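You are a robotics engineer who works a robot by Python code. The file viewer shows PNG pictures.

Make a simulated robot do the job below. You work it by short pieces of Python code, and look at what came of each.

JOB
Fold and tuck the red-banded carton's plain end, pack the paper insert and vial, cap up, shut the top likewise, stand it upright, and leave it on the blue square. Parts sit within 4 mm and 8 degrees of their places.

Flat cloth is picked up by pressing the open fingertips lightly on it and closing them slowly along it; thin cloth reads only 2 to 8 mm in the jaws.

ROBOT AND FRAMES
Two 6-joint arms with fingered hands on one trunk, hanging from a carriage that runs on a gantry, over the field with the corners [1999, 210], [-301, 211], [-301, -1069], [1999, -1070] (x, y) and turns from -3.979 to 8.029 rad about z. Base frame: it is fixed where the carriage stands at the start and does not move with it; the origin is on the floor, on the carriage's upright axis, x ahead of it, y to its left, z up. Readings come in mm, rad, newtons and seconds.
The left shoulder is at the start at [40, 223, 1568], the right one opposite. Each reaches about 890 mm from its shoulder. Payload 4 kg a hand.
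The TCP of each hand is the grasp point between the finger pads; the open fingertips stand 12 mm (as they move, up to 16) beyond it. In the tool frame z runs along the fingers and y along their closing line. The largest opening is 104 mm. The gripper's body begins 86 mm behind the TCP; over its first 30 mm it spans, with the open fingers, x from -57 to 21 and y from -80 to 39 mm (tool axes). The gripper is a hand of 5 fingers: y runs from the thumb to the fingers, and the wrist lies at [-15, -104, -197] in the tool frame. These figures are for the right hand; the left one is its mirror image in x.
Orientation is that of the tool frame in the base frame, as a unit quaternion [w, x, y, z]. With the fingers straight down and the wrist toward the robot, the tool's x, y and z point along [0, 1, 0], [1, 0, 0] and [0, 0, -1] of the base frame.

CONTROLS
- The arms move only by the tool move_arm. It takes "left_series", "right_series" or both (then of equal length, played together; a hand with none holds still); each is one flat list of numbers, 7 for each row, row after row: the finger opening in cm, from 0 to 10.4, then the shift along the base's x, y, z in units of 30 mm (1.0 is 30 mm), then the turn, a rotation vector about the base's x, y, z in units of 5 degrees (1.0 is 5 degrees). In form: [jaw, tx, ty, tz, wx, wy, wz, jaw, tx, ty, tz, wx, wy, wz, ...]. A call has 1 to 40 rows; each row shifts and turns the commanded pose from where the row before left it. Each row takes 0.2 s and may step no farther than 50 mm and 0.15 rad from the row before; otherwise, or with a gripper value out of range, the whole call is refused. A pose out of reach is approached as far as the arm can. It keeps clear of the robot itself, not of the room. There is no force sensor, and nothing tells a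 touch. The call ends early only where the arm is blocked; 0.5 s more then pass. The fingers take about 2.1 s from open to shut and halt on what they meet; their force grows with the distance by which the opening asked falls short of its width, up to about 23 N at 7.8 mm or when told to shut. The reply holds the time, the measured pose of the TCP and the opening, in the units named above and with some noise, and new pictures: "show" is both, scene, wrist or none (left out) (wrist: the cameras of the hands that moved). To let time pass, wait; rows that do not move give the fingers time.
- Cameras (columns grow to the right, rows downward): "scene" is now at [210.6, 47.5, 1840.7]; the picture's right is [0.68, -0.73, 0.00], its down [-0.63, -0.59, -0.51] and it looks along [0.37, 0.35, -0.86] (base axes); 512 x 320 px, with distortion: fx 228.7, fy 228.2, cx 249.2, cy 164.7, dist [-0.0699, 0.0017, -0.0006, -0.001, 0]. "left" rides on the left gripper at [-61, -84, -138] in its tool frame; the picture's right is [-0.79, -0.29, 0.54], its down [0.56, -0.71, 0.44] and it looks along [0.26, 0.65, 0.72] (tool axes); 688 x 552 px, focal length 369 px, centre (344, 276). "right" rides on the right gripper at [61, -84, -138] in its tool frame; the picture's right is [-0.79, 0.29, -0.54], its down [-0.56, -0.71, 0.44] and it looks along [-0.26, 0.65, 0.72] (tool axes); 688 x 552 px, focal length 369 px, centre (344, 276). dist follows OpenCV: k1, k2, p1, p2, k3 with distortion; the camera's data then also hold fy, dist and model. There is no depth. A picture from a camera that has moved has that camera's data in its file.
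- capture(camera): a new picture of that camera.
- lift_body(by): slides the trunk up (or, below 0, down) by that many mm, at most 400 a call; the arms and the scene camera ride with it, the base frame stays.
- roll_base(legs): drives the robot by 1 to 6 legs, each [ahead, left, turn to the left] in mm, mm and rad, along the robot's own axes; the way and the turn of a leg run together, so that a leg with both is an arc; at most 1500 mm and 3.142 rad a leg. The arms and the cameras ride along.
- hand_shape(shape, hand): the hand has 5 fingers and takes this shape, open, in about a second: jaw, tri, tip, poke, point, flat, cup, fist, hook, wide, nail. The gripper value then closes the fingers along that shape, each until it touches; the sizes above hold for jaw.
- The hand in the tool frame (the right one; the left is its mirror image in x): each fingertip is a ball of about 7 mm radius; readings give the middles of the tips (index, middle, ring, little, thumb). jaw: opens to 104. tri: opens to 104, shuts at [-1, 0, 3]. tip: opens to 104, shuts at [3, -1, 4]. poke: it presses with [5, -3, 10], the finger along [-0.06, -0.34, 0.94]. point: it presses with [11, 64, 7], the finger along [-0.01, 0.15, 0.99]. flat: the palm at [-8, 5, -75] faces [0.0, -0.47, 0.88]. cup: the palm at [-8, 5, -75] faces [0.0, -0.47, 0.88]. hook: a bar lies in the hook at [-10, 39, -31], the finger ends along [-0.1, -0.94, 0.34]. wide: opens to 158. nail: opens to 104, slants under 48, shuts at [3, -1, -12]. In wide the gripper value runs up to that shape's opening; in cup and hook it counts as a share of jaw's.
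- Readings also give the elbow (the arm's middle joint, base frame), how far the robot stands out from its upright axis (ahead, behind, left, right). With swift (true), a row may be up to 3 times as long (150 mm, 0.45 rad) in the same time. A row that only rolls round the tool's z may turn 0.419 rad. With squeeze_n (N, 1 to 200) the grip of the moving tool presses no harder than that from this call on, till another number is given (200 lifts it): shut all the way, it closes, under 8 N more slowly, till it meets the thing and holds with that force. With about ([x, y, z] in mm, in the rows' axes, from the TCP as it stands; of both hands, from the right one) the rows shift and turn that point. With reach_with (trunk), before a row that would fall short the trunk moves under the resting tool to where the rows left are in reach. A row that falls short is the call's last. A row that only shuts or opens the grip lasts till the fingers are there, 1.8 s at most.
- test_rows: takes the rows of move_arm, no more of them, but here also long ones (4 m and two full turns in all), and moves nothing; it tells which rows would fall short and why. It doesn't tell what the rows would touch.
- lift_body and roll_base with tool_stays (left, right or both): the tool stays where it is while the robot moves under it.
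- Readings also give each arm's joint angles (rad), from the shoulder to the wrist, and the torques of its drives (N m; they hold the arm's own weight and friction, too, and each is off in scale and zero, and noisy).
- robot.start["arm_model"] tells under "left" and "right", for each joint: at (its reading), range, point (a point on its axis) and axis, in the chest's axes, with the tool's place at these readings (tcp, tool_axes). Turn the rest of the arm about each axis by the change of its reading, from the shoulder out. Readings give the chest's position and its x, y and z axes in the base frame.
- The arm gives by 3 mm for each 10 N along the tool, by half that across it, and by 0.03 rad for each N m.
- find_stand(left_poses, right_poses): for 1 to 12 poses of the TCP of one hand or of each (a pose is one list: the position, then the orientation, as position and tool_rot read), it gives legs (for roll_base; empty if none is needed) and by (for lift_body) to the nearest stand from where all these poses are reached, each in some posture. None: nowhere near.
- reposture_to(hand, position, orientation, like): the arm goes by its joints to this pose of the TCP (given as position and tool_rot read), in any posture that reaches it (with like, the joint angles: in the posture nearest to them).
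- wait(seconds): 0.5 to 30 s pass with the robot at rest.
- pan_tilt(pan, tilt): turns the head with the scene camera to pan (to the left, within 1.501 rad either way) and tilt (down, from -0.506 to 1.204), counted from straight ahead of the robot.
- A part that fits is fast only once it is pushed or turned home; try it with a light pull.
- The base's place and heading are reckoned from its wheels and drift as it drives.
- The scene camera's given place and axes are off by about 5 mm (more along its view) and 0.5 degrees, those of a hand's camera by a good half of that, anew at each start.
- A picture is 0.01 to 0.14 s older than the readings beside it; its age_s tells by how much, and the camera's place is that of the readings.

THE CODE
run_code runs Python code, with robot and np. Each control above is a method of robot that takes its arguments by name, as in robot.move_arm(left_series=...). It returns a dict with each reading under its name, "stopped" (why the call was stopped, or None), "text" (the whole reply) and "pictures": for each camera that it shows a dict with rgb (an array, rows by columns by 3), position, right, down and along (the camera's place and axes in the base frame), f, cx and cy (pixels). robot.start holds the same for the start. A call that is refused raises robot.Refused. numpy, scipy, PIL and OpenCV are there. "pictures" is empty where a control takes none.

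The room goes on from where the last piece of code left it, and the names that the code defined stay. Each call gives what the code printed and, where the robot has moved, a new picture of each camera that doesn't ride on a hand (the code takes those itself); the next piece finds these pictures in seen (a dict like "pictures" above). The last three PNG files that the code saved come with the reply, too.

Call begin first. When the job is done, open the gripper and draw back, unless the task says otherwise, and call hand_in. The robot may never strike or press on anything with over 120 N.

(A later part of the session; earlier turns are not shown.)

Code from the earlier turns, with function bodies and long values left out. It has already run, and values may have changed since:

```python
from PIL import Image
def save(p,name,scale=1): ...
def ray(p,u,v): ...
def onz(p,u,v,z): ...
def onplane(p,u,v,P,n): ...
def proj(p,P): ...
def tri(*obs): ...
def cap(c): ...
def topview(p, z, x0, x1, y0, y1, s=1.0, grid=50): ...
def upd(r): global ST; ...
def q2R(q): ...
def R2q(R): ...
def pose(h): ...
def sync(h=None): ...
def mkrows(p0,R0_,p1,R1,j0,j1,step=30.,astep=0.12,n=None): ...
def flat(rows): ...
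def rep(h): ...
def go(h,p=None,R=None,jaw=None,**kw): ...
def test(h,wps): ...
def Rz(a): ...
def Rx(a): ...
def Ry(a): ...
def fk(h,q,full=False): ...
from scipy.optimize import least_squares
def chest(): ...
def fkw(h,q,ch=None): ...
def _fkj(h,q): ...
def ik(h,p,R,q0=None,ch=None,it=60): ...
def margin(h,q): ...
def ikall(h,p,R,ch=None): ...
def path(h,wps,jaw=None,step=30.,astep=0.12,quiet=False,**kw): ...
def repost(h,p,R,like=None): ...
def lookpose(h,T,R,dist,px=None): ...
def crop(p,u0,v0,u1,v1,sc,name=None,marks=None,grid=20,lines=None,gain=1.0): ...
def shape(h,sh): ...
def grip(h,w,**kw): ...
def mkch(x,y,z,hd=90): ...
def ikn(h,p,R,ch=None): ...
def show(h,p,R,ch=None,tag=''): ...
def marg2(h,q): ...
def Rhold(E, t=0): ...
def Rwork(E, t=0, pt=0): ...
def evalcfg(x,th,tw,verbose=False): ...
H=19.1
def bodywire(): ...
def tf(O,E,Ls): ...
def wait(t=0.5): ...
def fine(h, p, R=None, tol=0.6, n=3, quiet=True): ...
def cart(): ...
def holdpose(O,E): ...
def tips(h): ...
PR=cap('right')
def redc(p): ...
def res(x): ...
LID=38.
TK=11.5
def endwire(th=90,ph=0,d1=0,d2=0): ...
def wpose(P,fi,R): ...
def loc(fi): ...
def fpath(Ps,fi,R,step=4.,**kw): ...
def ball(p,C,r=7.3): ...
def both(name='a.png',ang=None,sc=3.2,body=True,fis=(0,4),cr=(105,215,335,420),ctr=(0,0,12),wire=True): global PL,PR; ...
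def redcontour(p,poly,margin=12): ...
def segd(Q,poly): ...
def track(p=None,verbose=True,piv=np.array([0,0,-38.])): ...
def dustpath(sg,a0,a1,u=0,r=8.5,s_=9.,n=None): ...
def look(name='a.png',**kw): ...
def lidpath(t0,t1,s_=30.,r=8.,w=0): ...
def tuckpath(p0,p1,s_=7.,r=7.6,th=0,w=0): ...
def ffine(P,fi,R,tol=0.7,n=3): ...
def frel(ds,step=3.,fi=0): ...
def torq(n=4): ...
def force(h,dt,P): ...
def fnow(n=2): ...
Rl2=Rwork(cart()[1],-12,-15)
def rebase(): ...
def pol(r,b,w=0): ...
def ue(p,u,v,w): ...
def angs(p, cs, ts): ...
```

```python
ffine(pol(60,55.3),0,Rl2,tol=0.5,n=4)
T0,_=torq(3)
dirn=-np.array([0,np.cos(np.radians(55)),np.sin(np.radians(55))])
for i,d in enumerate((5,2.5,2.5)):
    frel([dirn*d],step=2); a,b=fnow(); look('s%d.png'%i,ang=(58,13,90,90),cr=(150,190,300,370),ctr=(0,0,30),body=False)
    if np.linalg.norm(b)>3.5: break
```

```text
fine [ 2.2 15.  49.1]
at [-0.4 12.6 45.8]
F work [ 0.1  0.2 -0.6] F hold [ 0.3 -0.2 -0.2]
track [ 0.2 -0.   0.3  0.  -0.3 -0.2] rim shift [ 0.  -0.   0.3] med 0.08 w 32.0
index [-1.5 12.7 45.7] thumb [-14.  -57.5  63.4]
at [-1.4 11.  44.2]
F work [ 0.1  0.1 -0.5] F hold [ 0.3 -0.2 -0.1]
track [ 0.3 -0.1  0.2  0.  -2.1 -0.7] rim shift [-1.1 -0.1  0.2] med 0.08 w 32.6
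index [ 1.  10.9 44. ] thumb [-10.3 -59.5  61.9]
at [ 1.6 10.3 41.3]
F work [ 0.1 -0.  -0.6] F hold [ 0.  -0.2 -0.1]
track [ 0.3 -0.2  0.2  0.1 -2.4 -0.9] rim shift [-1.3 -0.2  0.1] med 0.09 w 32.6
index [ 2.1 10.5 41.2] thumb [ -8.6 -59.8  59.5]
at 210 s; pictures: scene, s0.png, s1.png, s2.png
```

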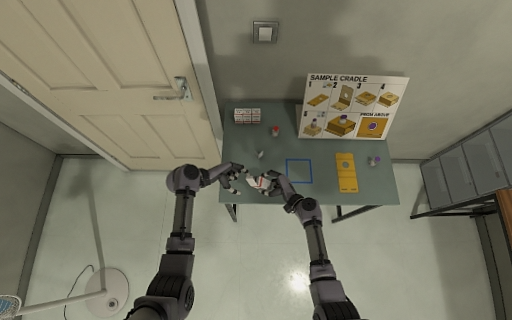

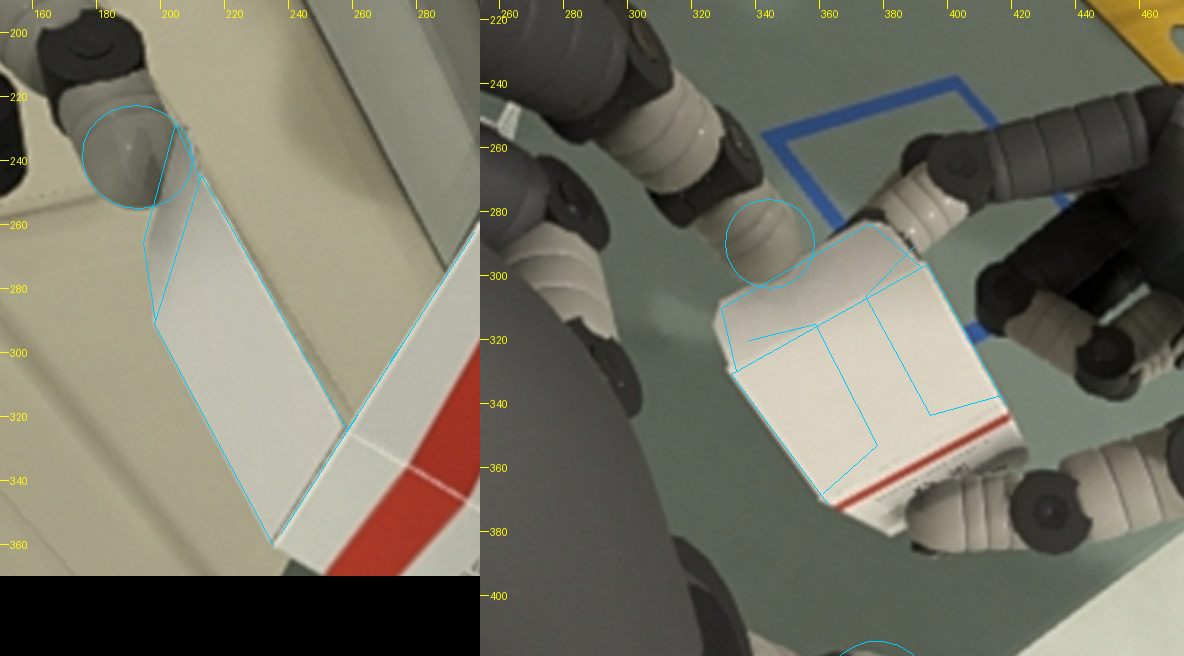

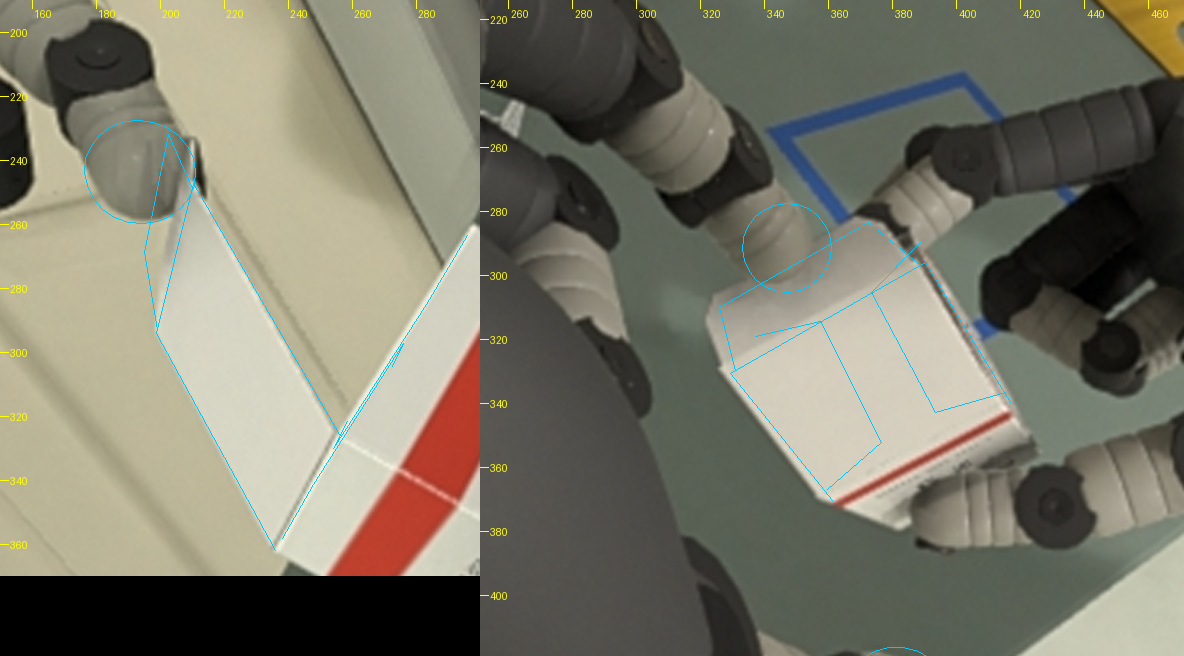

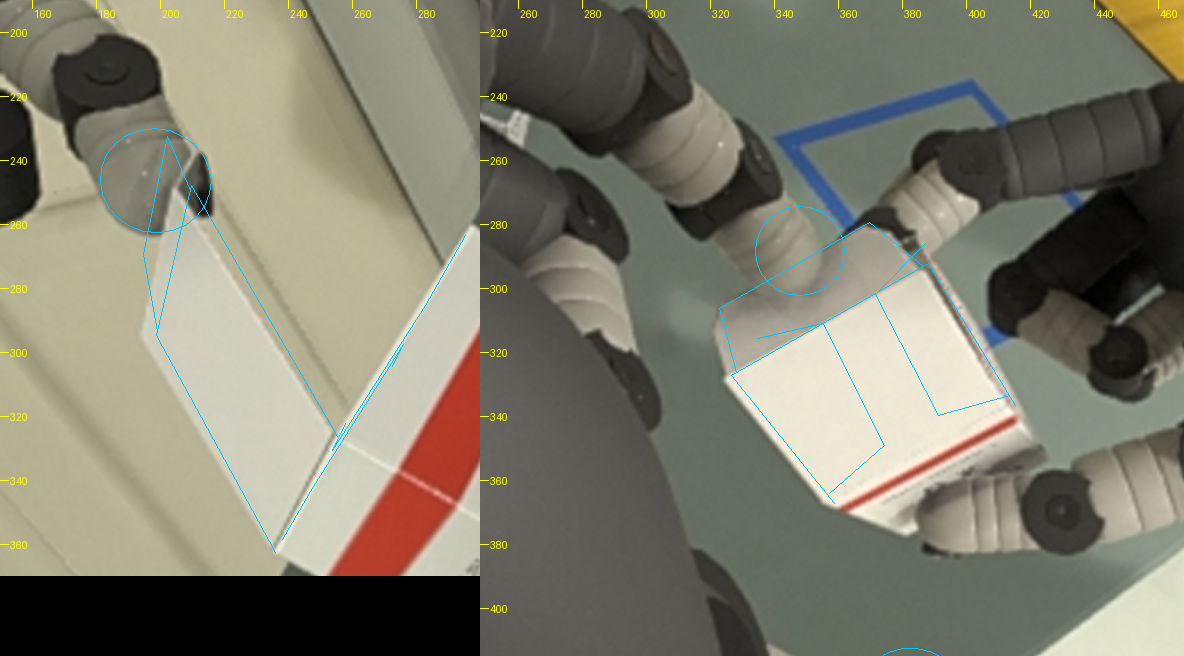

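```python
for i,(d,an) in enumerate(((3,(64,65)),(3,(67,85)),(2,(68,95)))):
    frel([dirn*d+np.array([0,0.4,-0.3])],step=2); look('s%d.png'%i,ang=(*an,90,90),cr=(160,210,280,340),ctr=(0,0,30),body=False,sc=5,fis=())
    im=Image.open('s%d.png'%i); im.crop((0,0,1400,800)).save('s%d.png'%i)
```

```text
at [ 1.5  7.3 39.3]
track [ 0.7 -0.2  0.7 -1.1 -2.3  0. ] rim shift [-0.9  0.5  0.7] med 0.09 w 34.2
index [ 1.2  5.6 38.8] thumb [-10.7 -64.9  55.6]
at [ 0.9  6.2 36. ]
track [ 0.4 -0.2  0.3 -0.2 -0.2  0.3] rim shift [ 0.3 -0.1  0.3] med 0.09 w 32.7
index [-1.5  7.6 36.5] thumb [-14.4 -62.5  54. ]
at [-1.3  5.6 34.4]
track [ 0.4 -0.3 -0.   0.4  0.   0.3] rim shift [ 0.4 -0.5 -0. ] med 0.08 w 32.7
index [-1.6  6.2 34.2] thumb [-14.7 -63.7  52.4]
at 213 s; pictures: scene, s0.png, s1.png, s2.png
```

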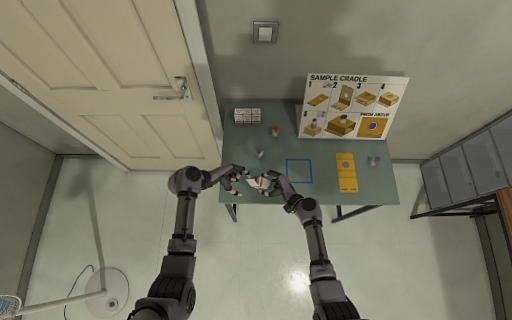

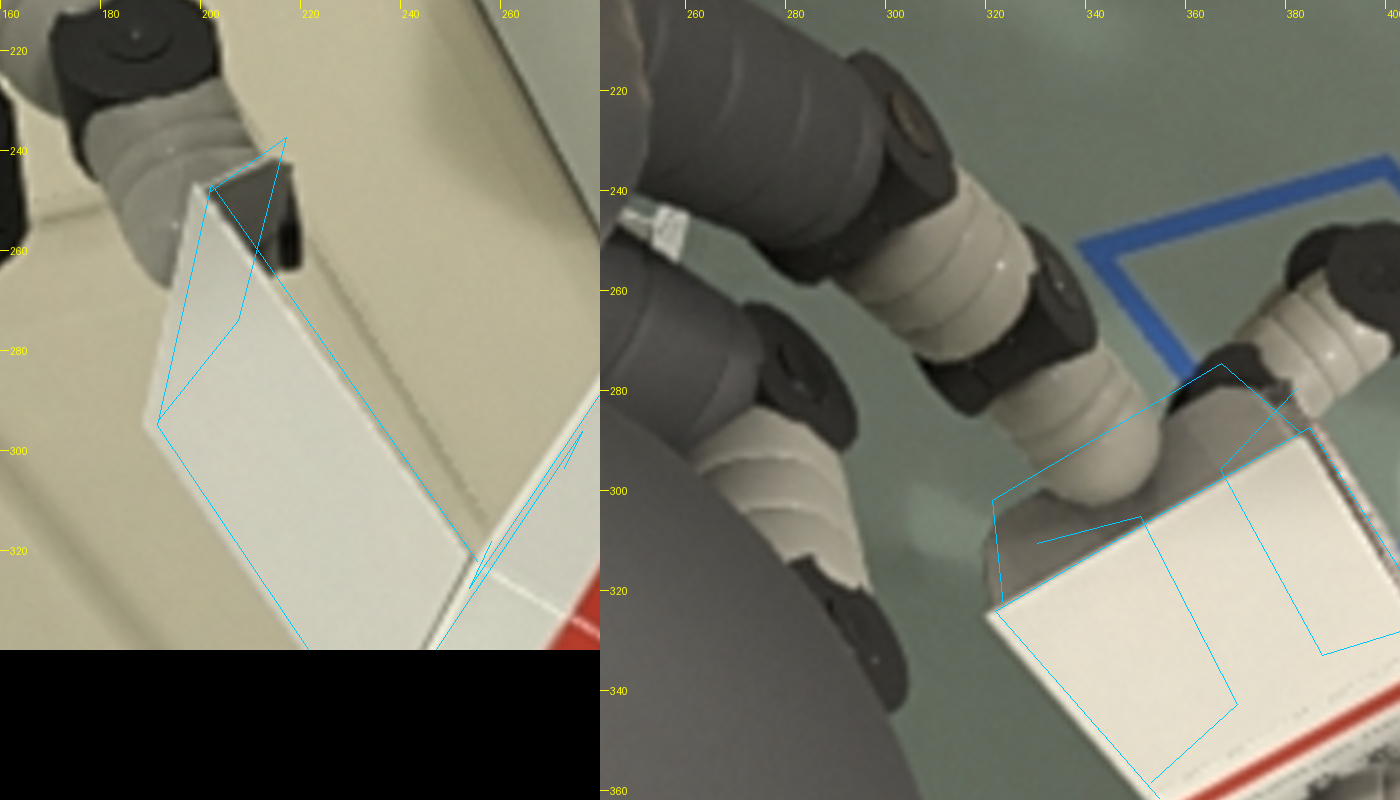

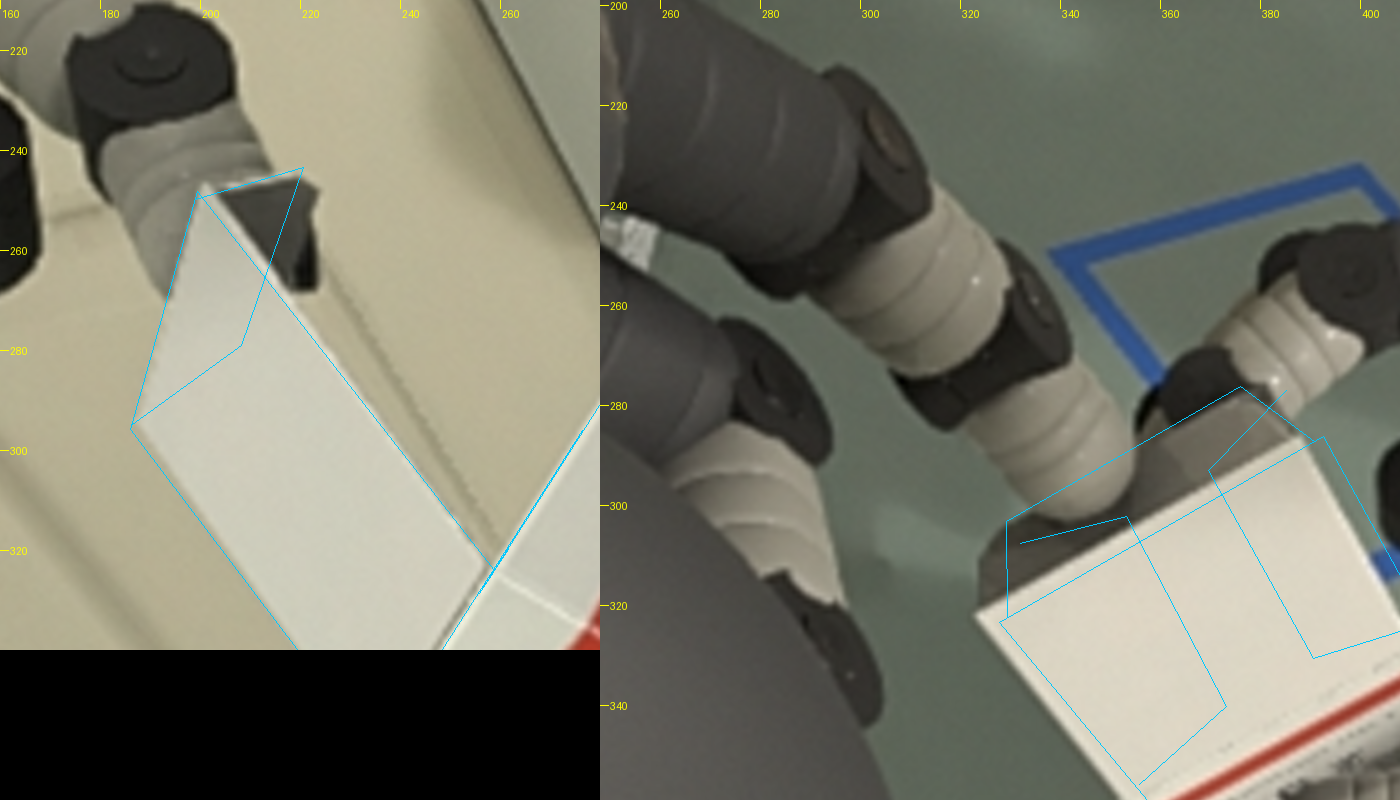

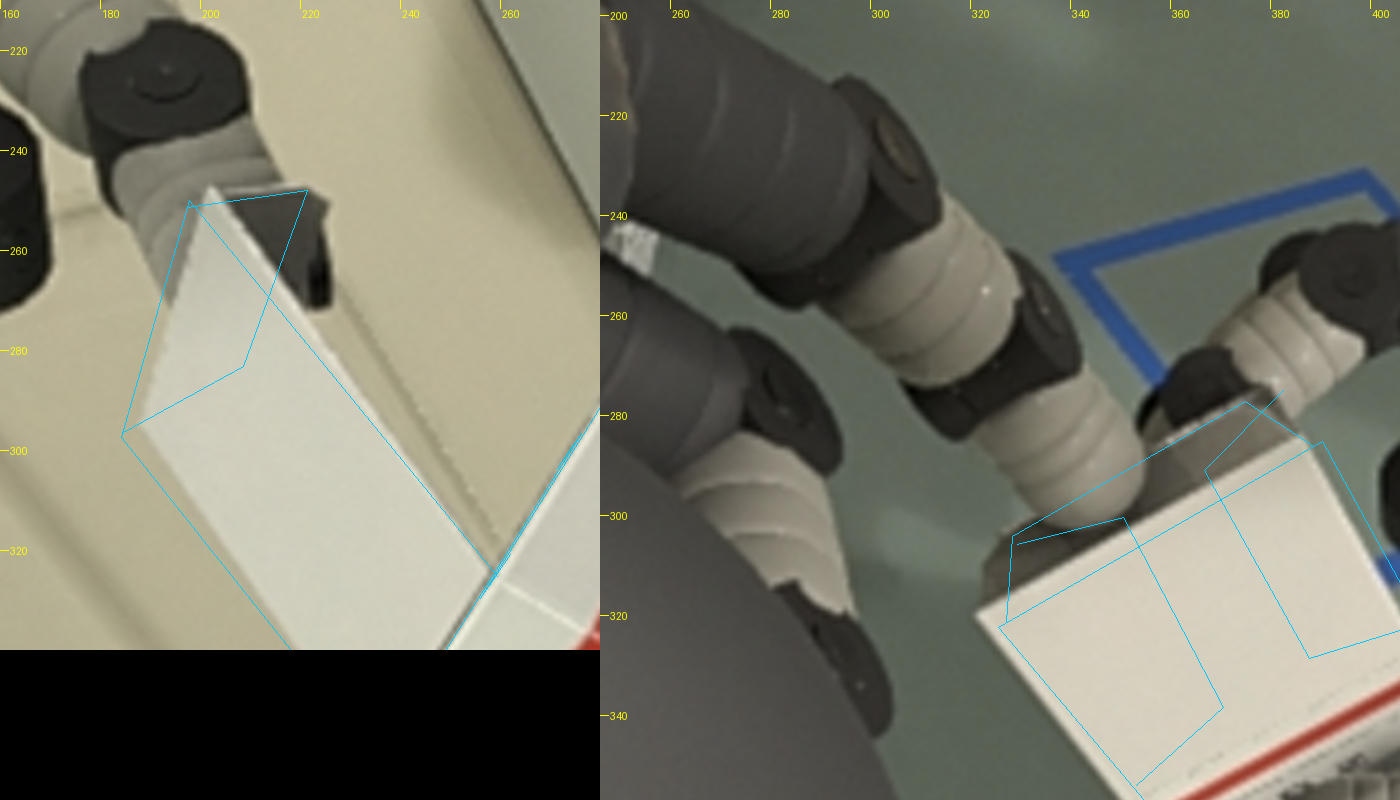

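```python
angs(PR,[(202,247,18.7),(188.5,295.5,-18.7)],[(225.5,250.5,14.3)])
frel([dirn*2],step=2); look('a.png',ang=None,cr=(160,210,280,340),ctr=(0,0,30),body=False,sc=5,fis=())
crop(PR,175,225,265,315,10,'a.png',grid=10)
```

```text
theta,phi [ 64.9 102.2] res [-0.7  1.1 -0.9 -0.9  1.5 -0.7]
crease [array([-2.3, 35. ]), array([-3.1, 34.3])] tip [array([ 5.5, 28.2])]
at [-1.5  6.3 32.7]
track [ 0.4 -0.4 -0.3  1.3  0.3  0.1] rim shift [ 0.6 -1.3 -0.3] med 0.08 w 32.6
index [-1.8  7.5 32.8] thumb [-15.  -62.2  51.8]
at 214 s; pictures: scene, a.png
```

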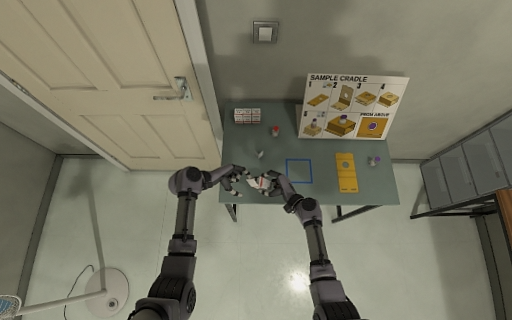

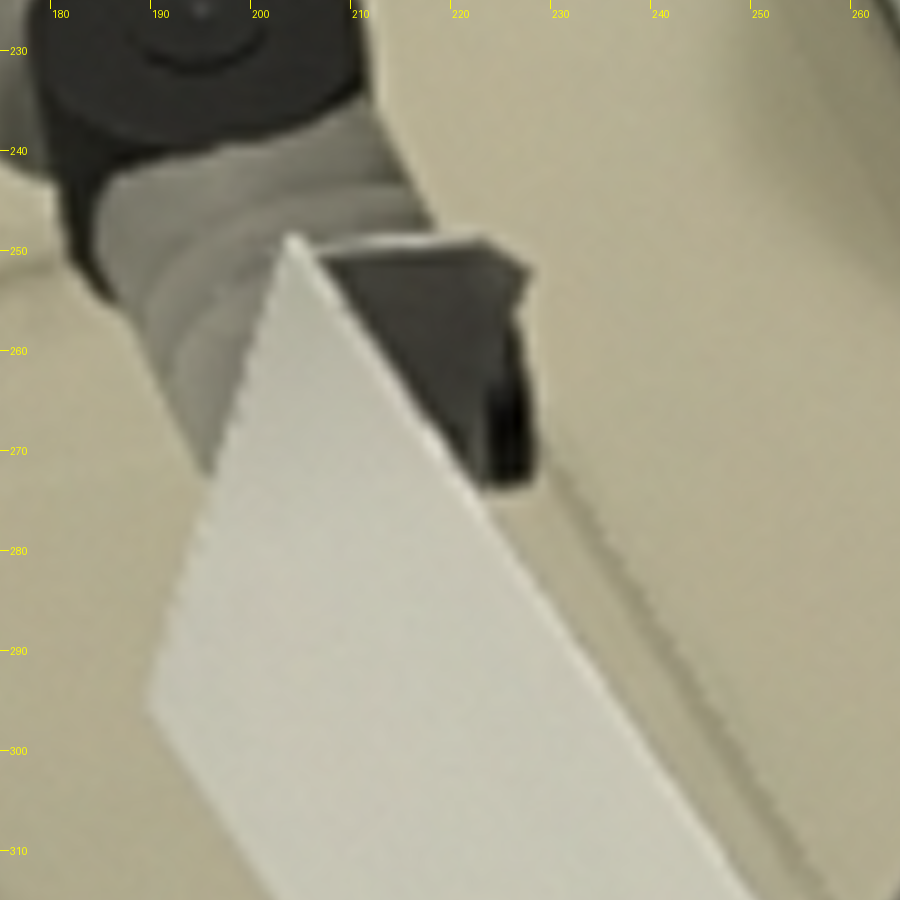

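```python
angs(PR,[(204,248,18.7),(189.5,295,-18.7)],[(228.3,252,14.3)]); fnow()
frel([-dirn*10],step=3); look('b.png',ang=None,cr=(160,210,280,340),ctr=(0,0,30),body=False,sc=3,fis=())
crop(PR,175,225,265,315,10,'a.png',grid=10)
```

```text
theta,phi [ 62.7 102.7] res [-0.4  1.3 -0.2  0.3  1.1 -0.5]
crease [array([-1.1, 34.5]), array([-1.5, 34.3])] tip [array([ 6.6, 27.1])]
F work [ 0.2 -0.5 -1.5] F hold [-0.1 -0.4 -0.6]
at [-2.3 13.5 40.2]
track [ 0.3 -0.6  0.5 -0.8 -1.6 -0.7] rim shift [-0.8 -0.   0.5] med 0.09 w 33.6
index [ 0.1 10.7 39.9] thumb [-11.3 -59.9  56.9]
at 217 s; pictures: scene, b.png, a.png
```

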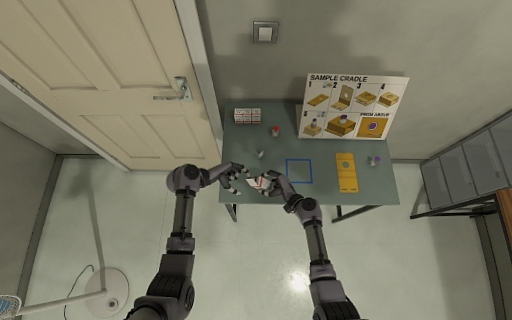

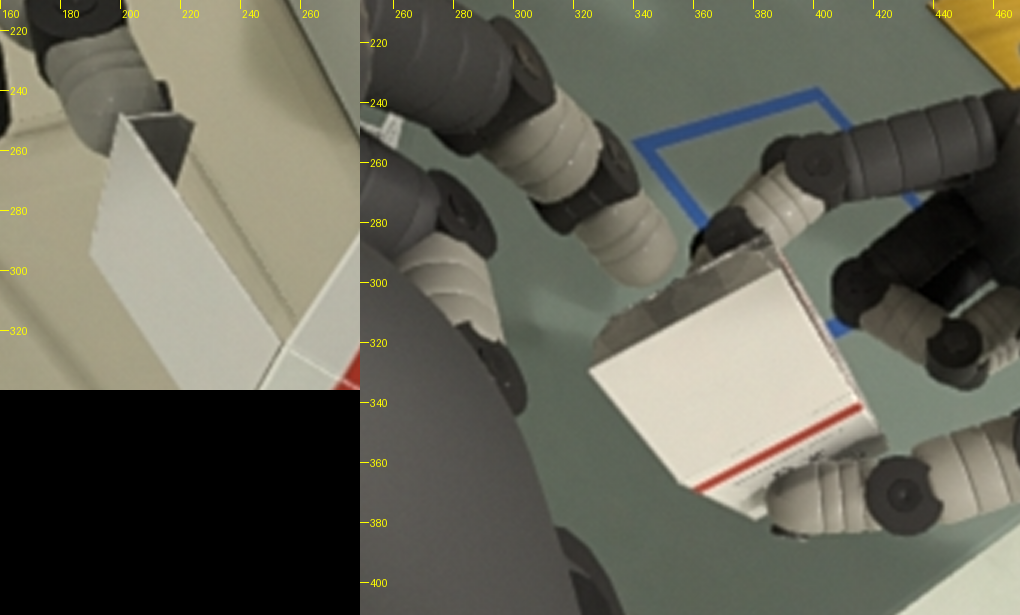

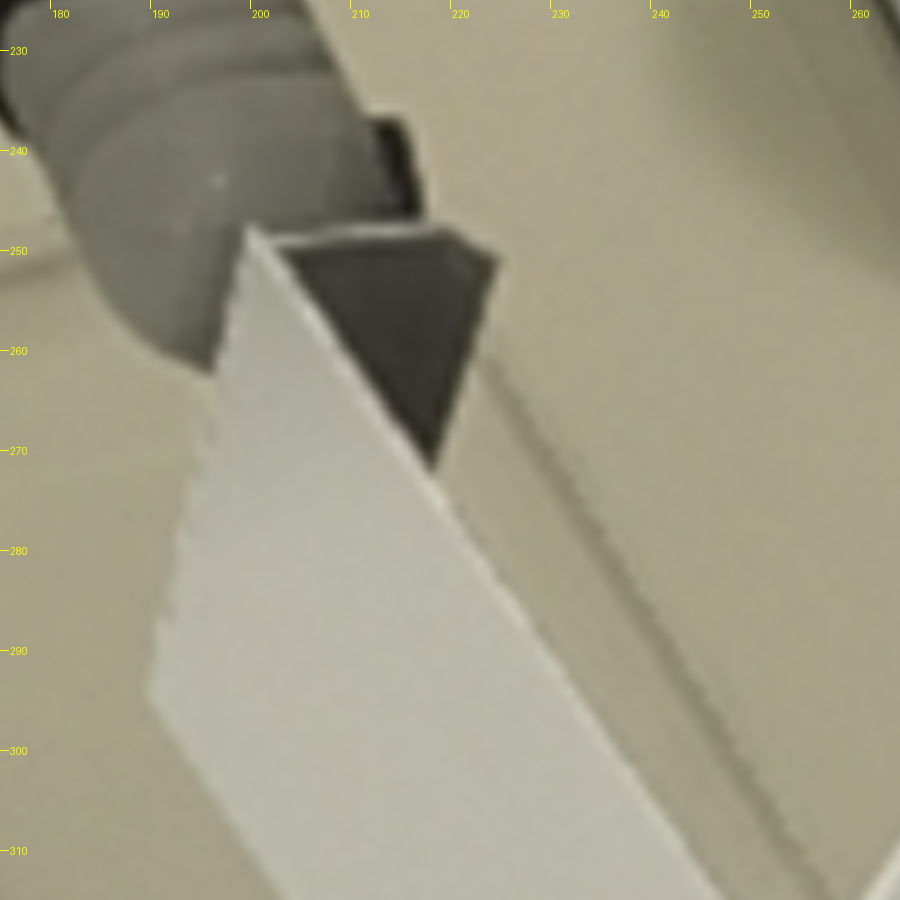

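```python
angs(PR,[(199.7,247.5,18.7),(189.7,295,-18.7)],[(225,251,14.3)])
fpath([[0,22,58]],0,Rl2,step=8)
Rl=Rwork(cart()[1],-12)
fpath([[0,-30,52],[0,-28,36]],4,Rl,step=8)
fpath(lidpath(75,26,s_=28),4,Rl)
look('b.png',ang=(26,103,90,90),cr=(180,190,370,385),fis=(4,))
crop(PR,235,225,325,315,10,'a.png',grid=10)
```

```text
theta,phi [ 64.8 103.1] res [-0.1  1.1 -0.6 -0.3  0.9 -0.4]
crease [array([-2.5, 35.1]), array([-2.9, 34.6])] tip [array([ 5.7, 27.9])]
finger 0 at [ 0.5 21.6 58. ] asked [ 0 22 58] t 218.1
finger 4 at [  0.8 -29.8  34.1] asked [  0 -28  36] t 220.0
finger 4 at [ 1.   0.  18.9] asked [ 0.   2.6 20. ] t 222.9
track [ 0.3 -0.1  0.4 -0.3 -1.5 -0.2] rim shift [-0.8  0.1  0.4] med 0.08 w 31.4
index [10.8 73.  18.9] thumb [ 1.   0.2 19. ]
at 223 s; pictures: scene, b.png, a.png
```

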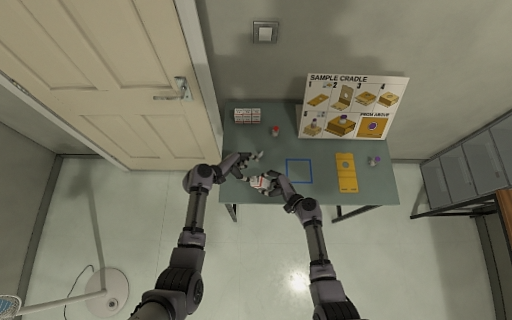

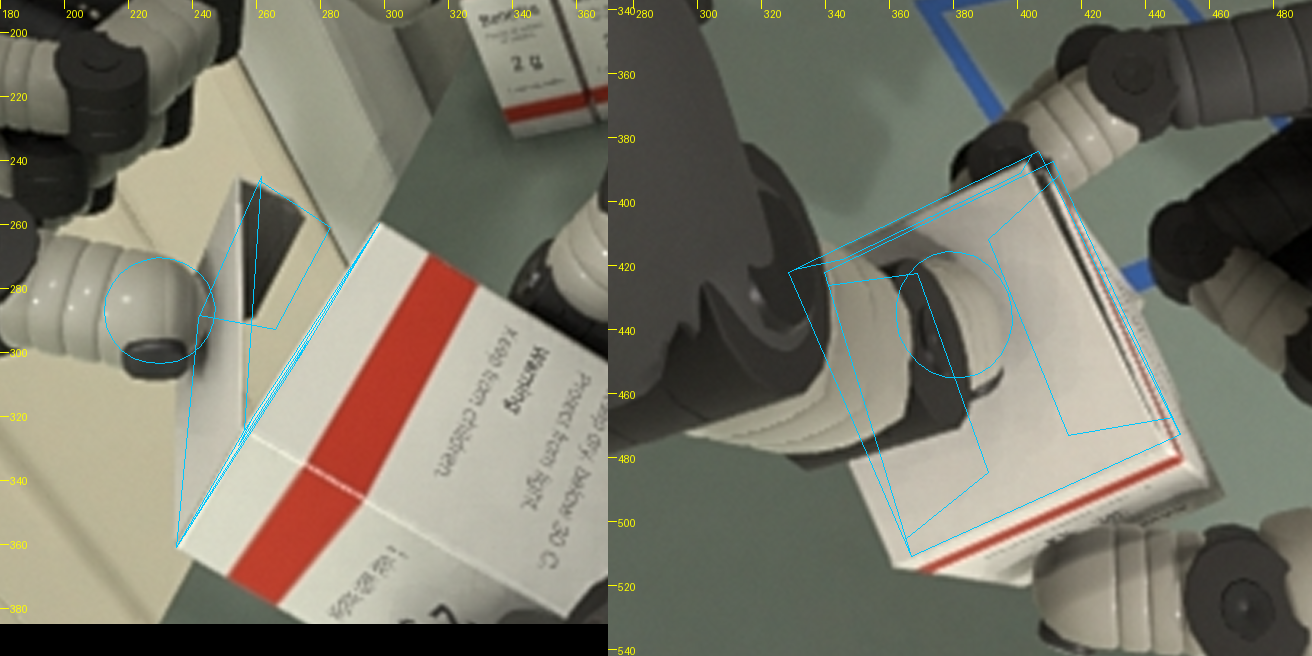

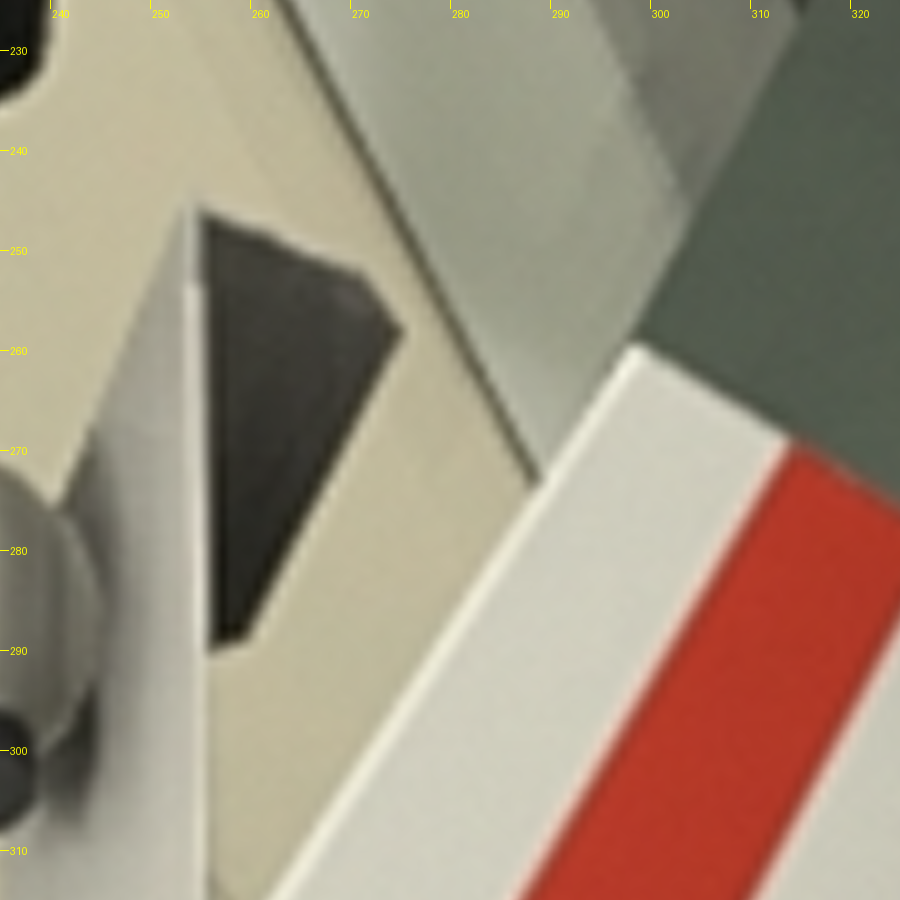

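```python
angs(PR,[(254,245,18.7)],[(275.5,258,14.3),(259.7,289,-14.3)])
print('rim',ue(PR,298.7,259,19.1),'hinge',ue(PR,256,324.5,19.1))
for a in ((275.5,258,14.3),(259.7,289,-14.3),(254,245,18.7)): print(np.linalg.norm(ue(PR,*a)-[-H,0.5]))
T0,_=torq(2)
frel([[0,2.5,-4.5]],fi=4); fnow()
look('b.png',ang=(20,103,90,90),cr=(180,190,370,385),fis=(4,))
crop(PR,235,225,325,315,10,'a.png',grid=10)
```

```text
theta,phi [ 30.6 101.5] res [-0.6 -1.2  0.7 -0.4  0.1  0.6]
crease [array([13.2, 19.3])] tip [array([16.9,  9.1]), array([17.7,  9.2])]
rim [19.522  0.104] hinge [-19.241   0.139]
37.052655028237595
37.78836727506946
37.400867793624066
at [ 0.9  1.7 16.3]
F work [ 0.1  0.4 -0.6] F hold [-0.4  0.2  0.1]
track [ 0.2 -0.1  0.4 -0.3 -1.6 -0.3] rim shift [-0.8  0.1  0.4] med 0.09 w 31.4
index [10.8 74.6 16.3] thumb [ 1.1  1.8 16.4]
at 227 s; pictures: scene, b.png, a.png
```

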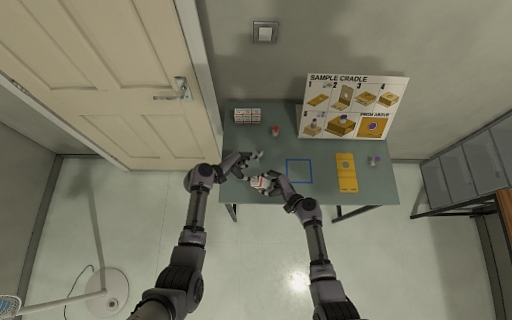

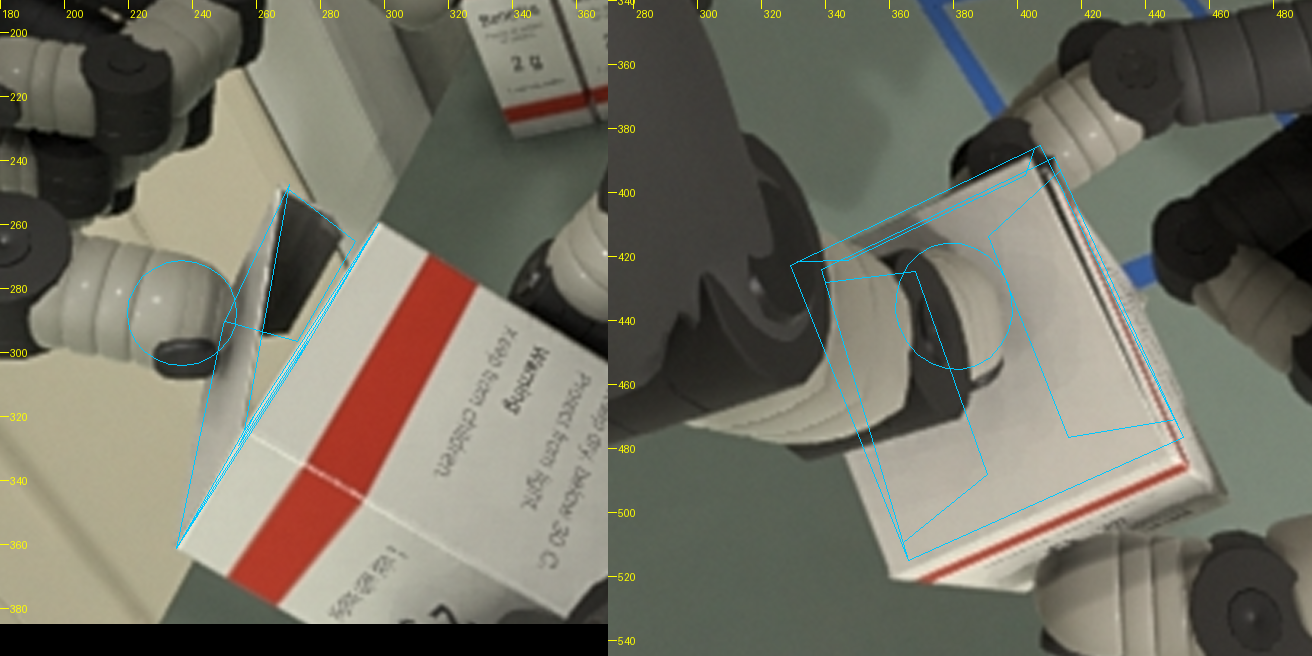

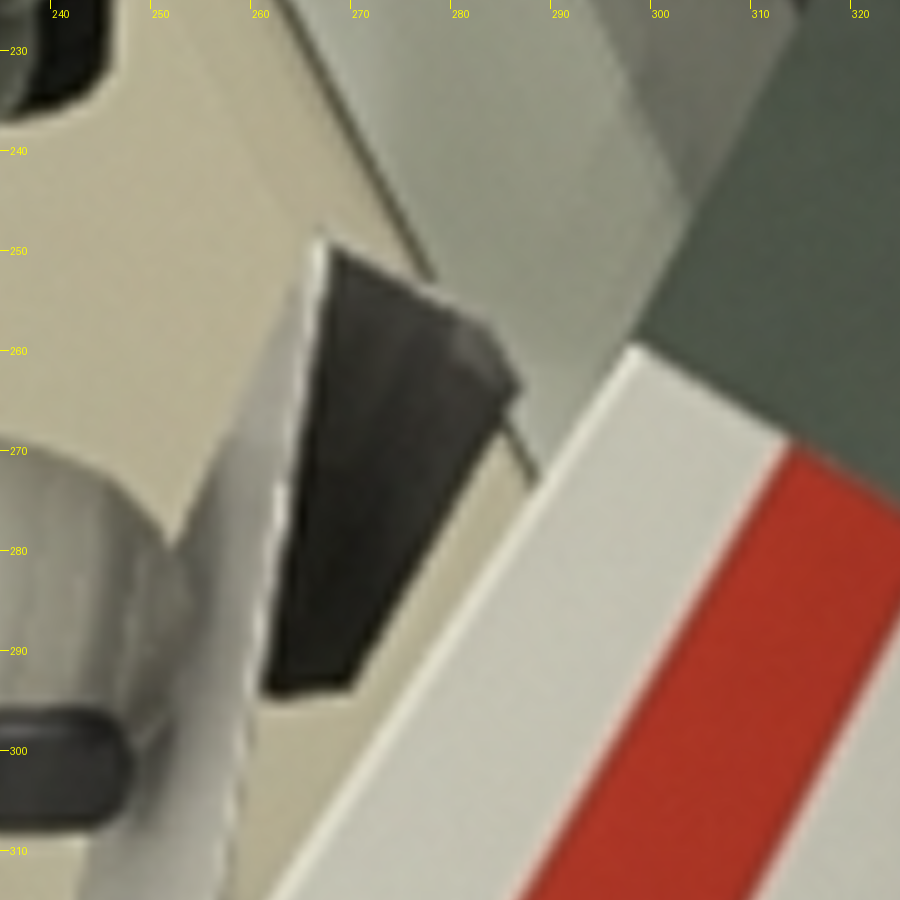

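```python
for i in range(2):
    frel([[0,1.2,-2.8]],fi=4); a,b=fnow()
    look('t.png',ang=None,cr=(230,220,340,370),fis=(4,),sc=3.5,wire=False); Image.open('t.png').save('s%d.png'%i)
    if np.linalg.norm(b)>1.5: break
crop(PR,250,230,330,310,10,'a.png',grid=10)
```

```text
at [ 1.8  3.8 11.9]
F work [ 0.   0.2 -0.3] F hold [-0.6  0.4  0.1]
track [ 0.  -0.3  0.3 -0.1 -1.2 -0.5] rim shift [-0.8 -0.2  0.3] med 0.08 w 31.2
index [11.  76.9 11.8] thumb [ 1.5  4.1 12. ]
at [ 1.   4.6 10.6]
F work [ 0.3  0.4 -0.5] F hold [-0.2  0.2  0. ]
track [ 0.4 -0.3  0.2  0.1 -0.7  0.2] rim shift [-0.1 -0.4  0.2] med 0.08 w 32.7
index [10.5 77.6 10.3] thumb [ 0.2  4.9 10.7]
at 231 s; pictures: scene, t.png, s1.png, a.png
```

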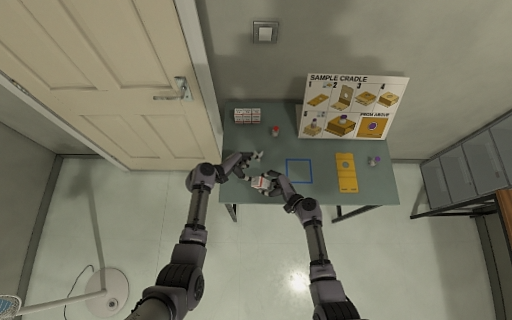

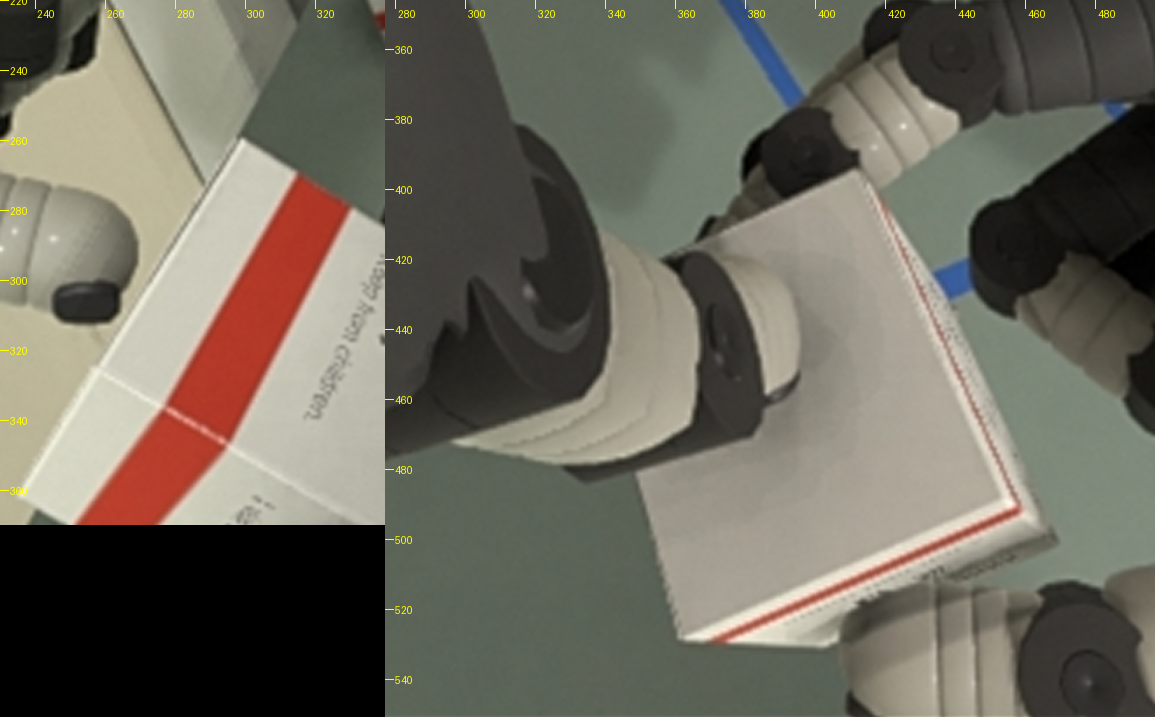

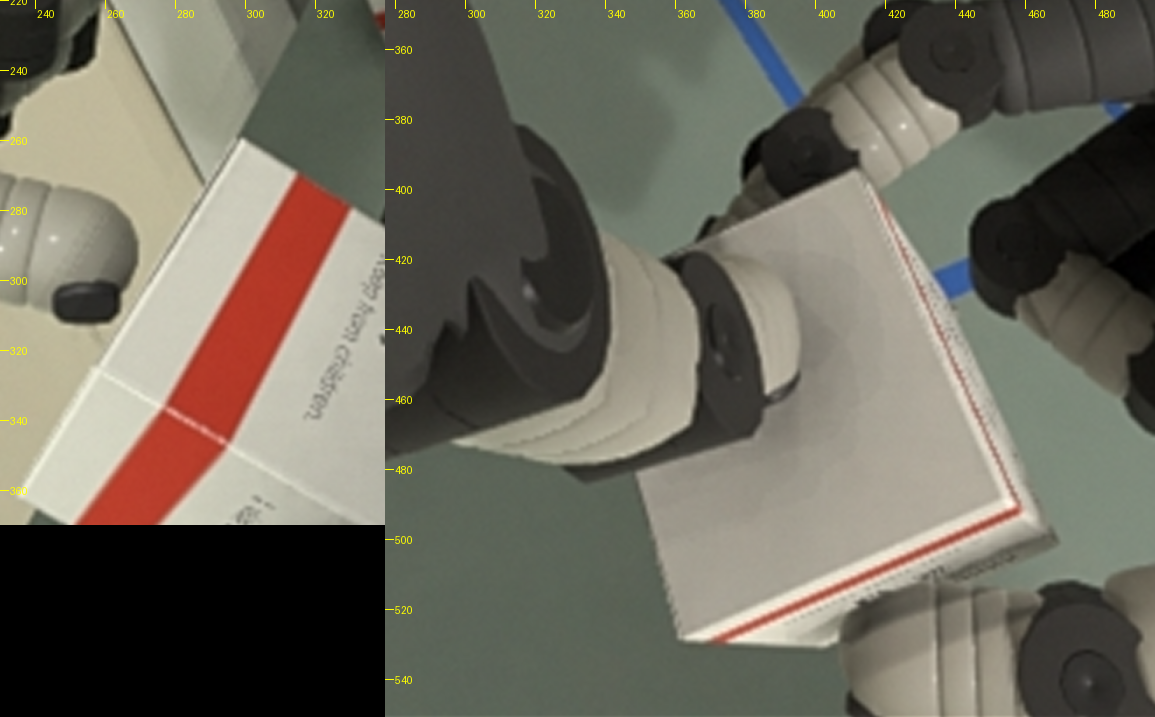

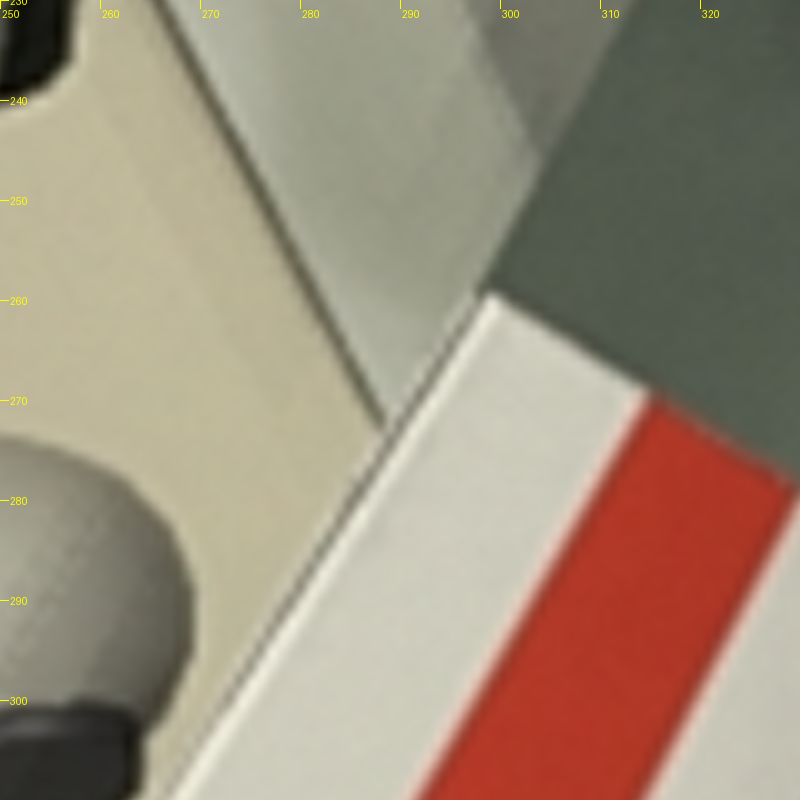

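```python
frel([[0,5,0]],fi=4)
for i in range(3):
    frel([[0,0,-2]],fi=4); a,b=fnow()
    if b[2]<-1.3: break
look('a.png',ang=None,cr=(210,220,340,370),fis=(4,),sc=3.5,wire=False)
frel([[0,0,30]],fi=4,step=6)
look('b.png',ang=None,cr=(210,220,340,370),fis=(4,),sc=3.5,wire=False)
```

```text
at [ 0.4 11.3  9.9]
at [-0.5  9.1  9.4]
F work [ 0.3  1.6 -2.6] F hold [ 0.5  0.2 -2.3]
track [ 0.3 -0.2 -0.3 -0.5 -1.   0.2] rim shift [-0.4  0.1 -0.3] med 0.08 w 32.7
index [10.  82.6 10. ] thumb [-0.9  9.1  9.7]
at [-1.6 12.1 37.4]
track [-0.   0.5  1.  -1.1 -2.3 -1.6] rim shift [-1.5  1.3  0.9] med 0.07 w 33.4
index [ 8.8 84.1 37.2] thumb [-0.2 10.4 36.2]
at 236 s; pictures: scene, a.png, b.png
```

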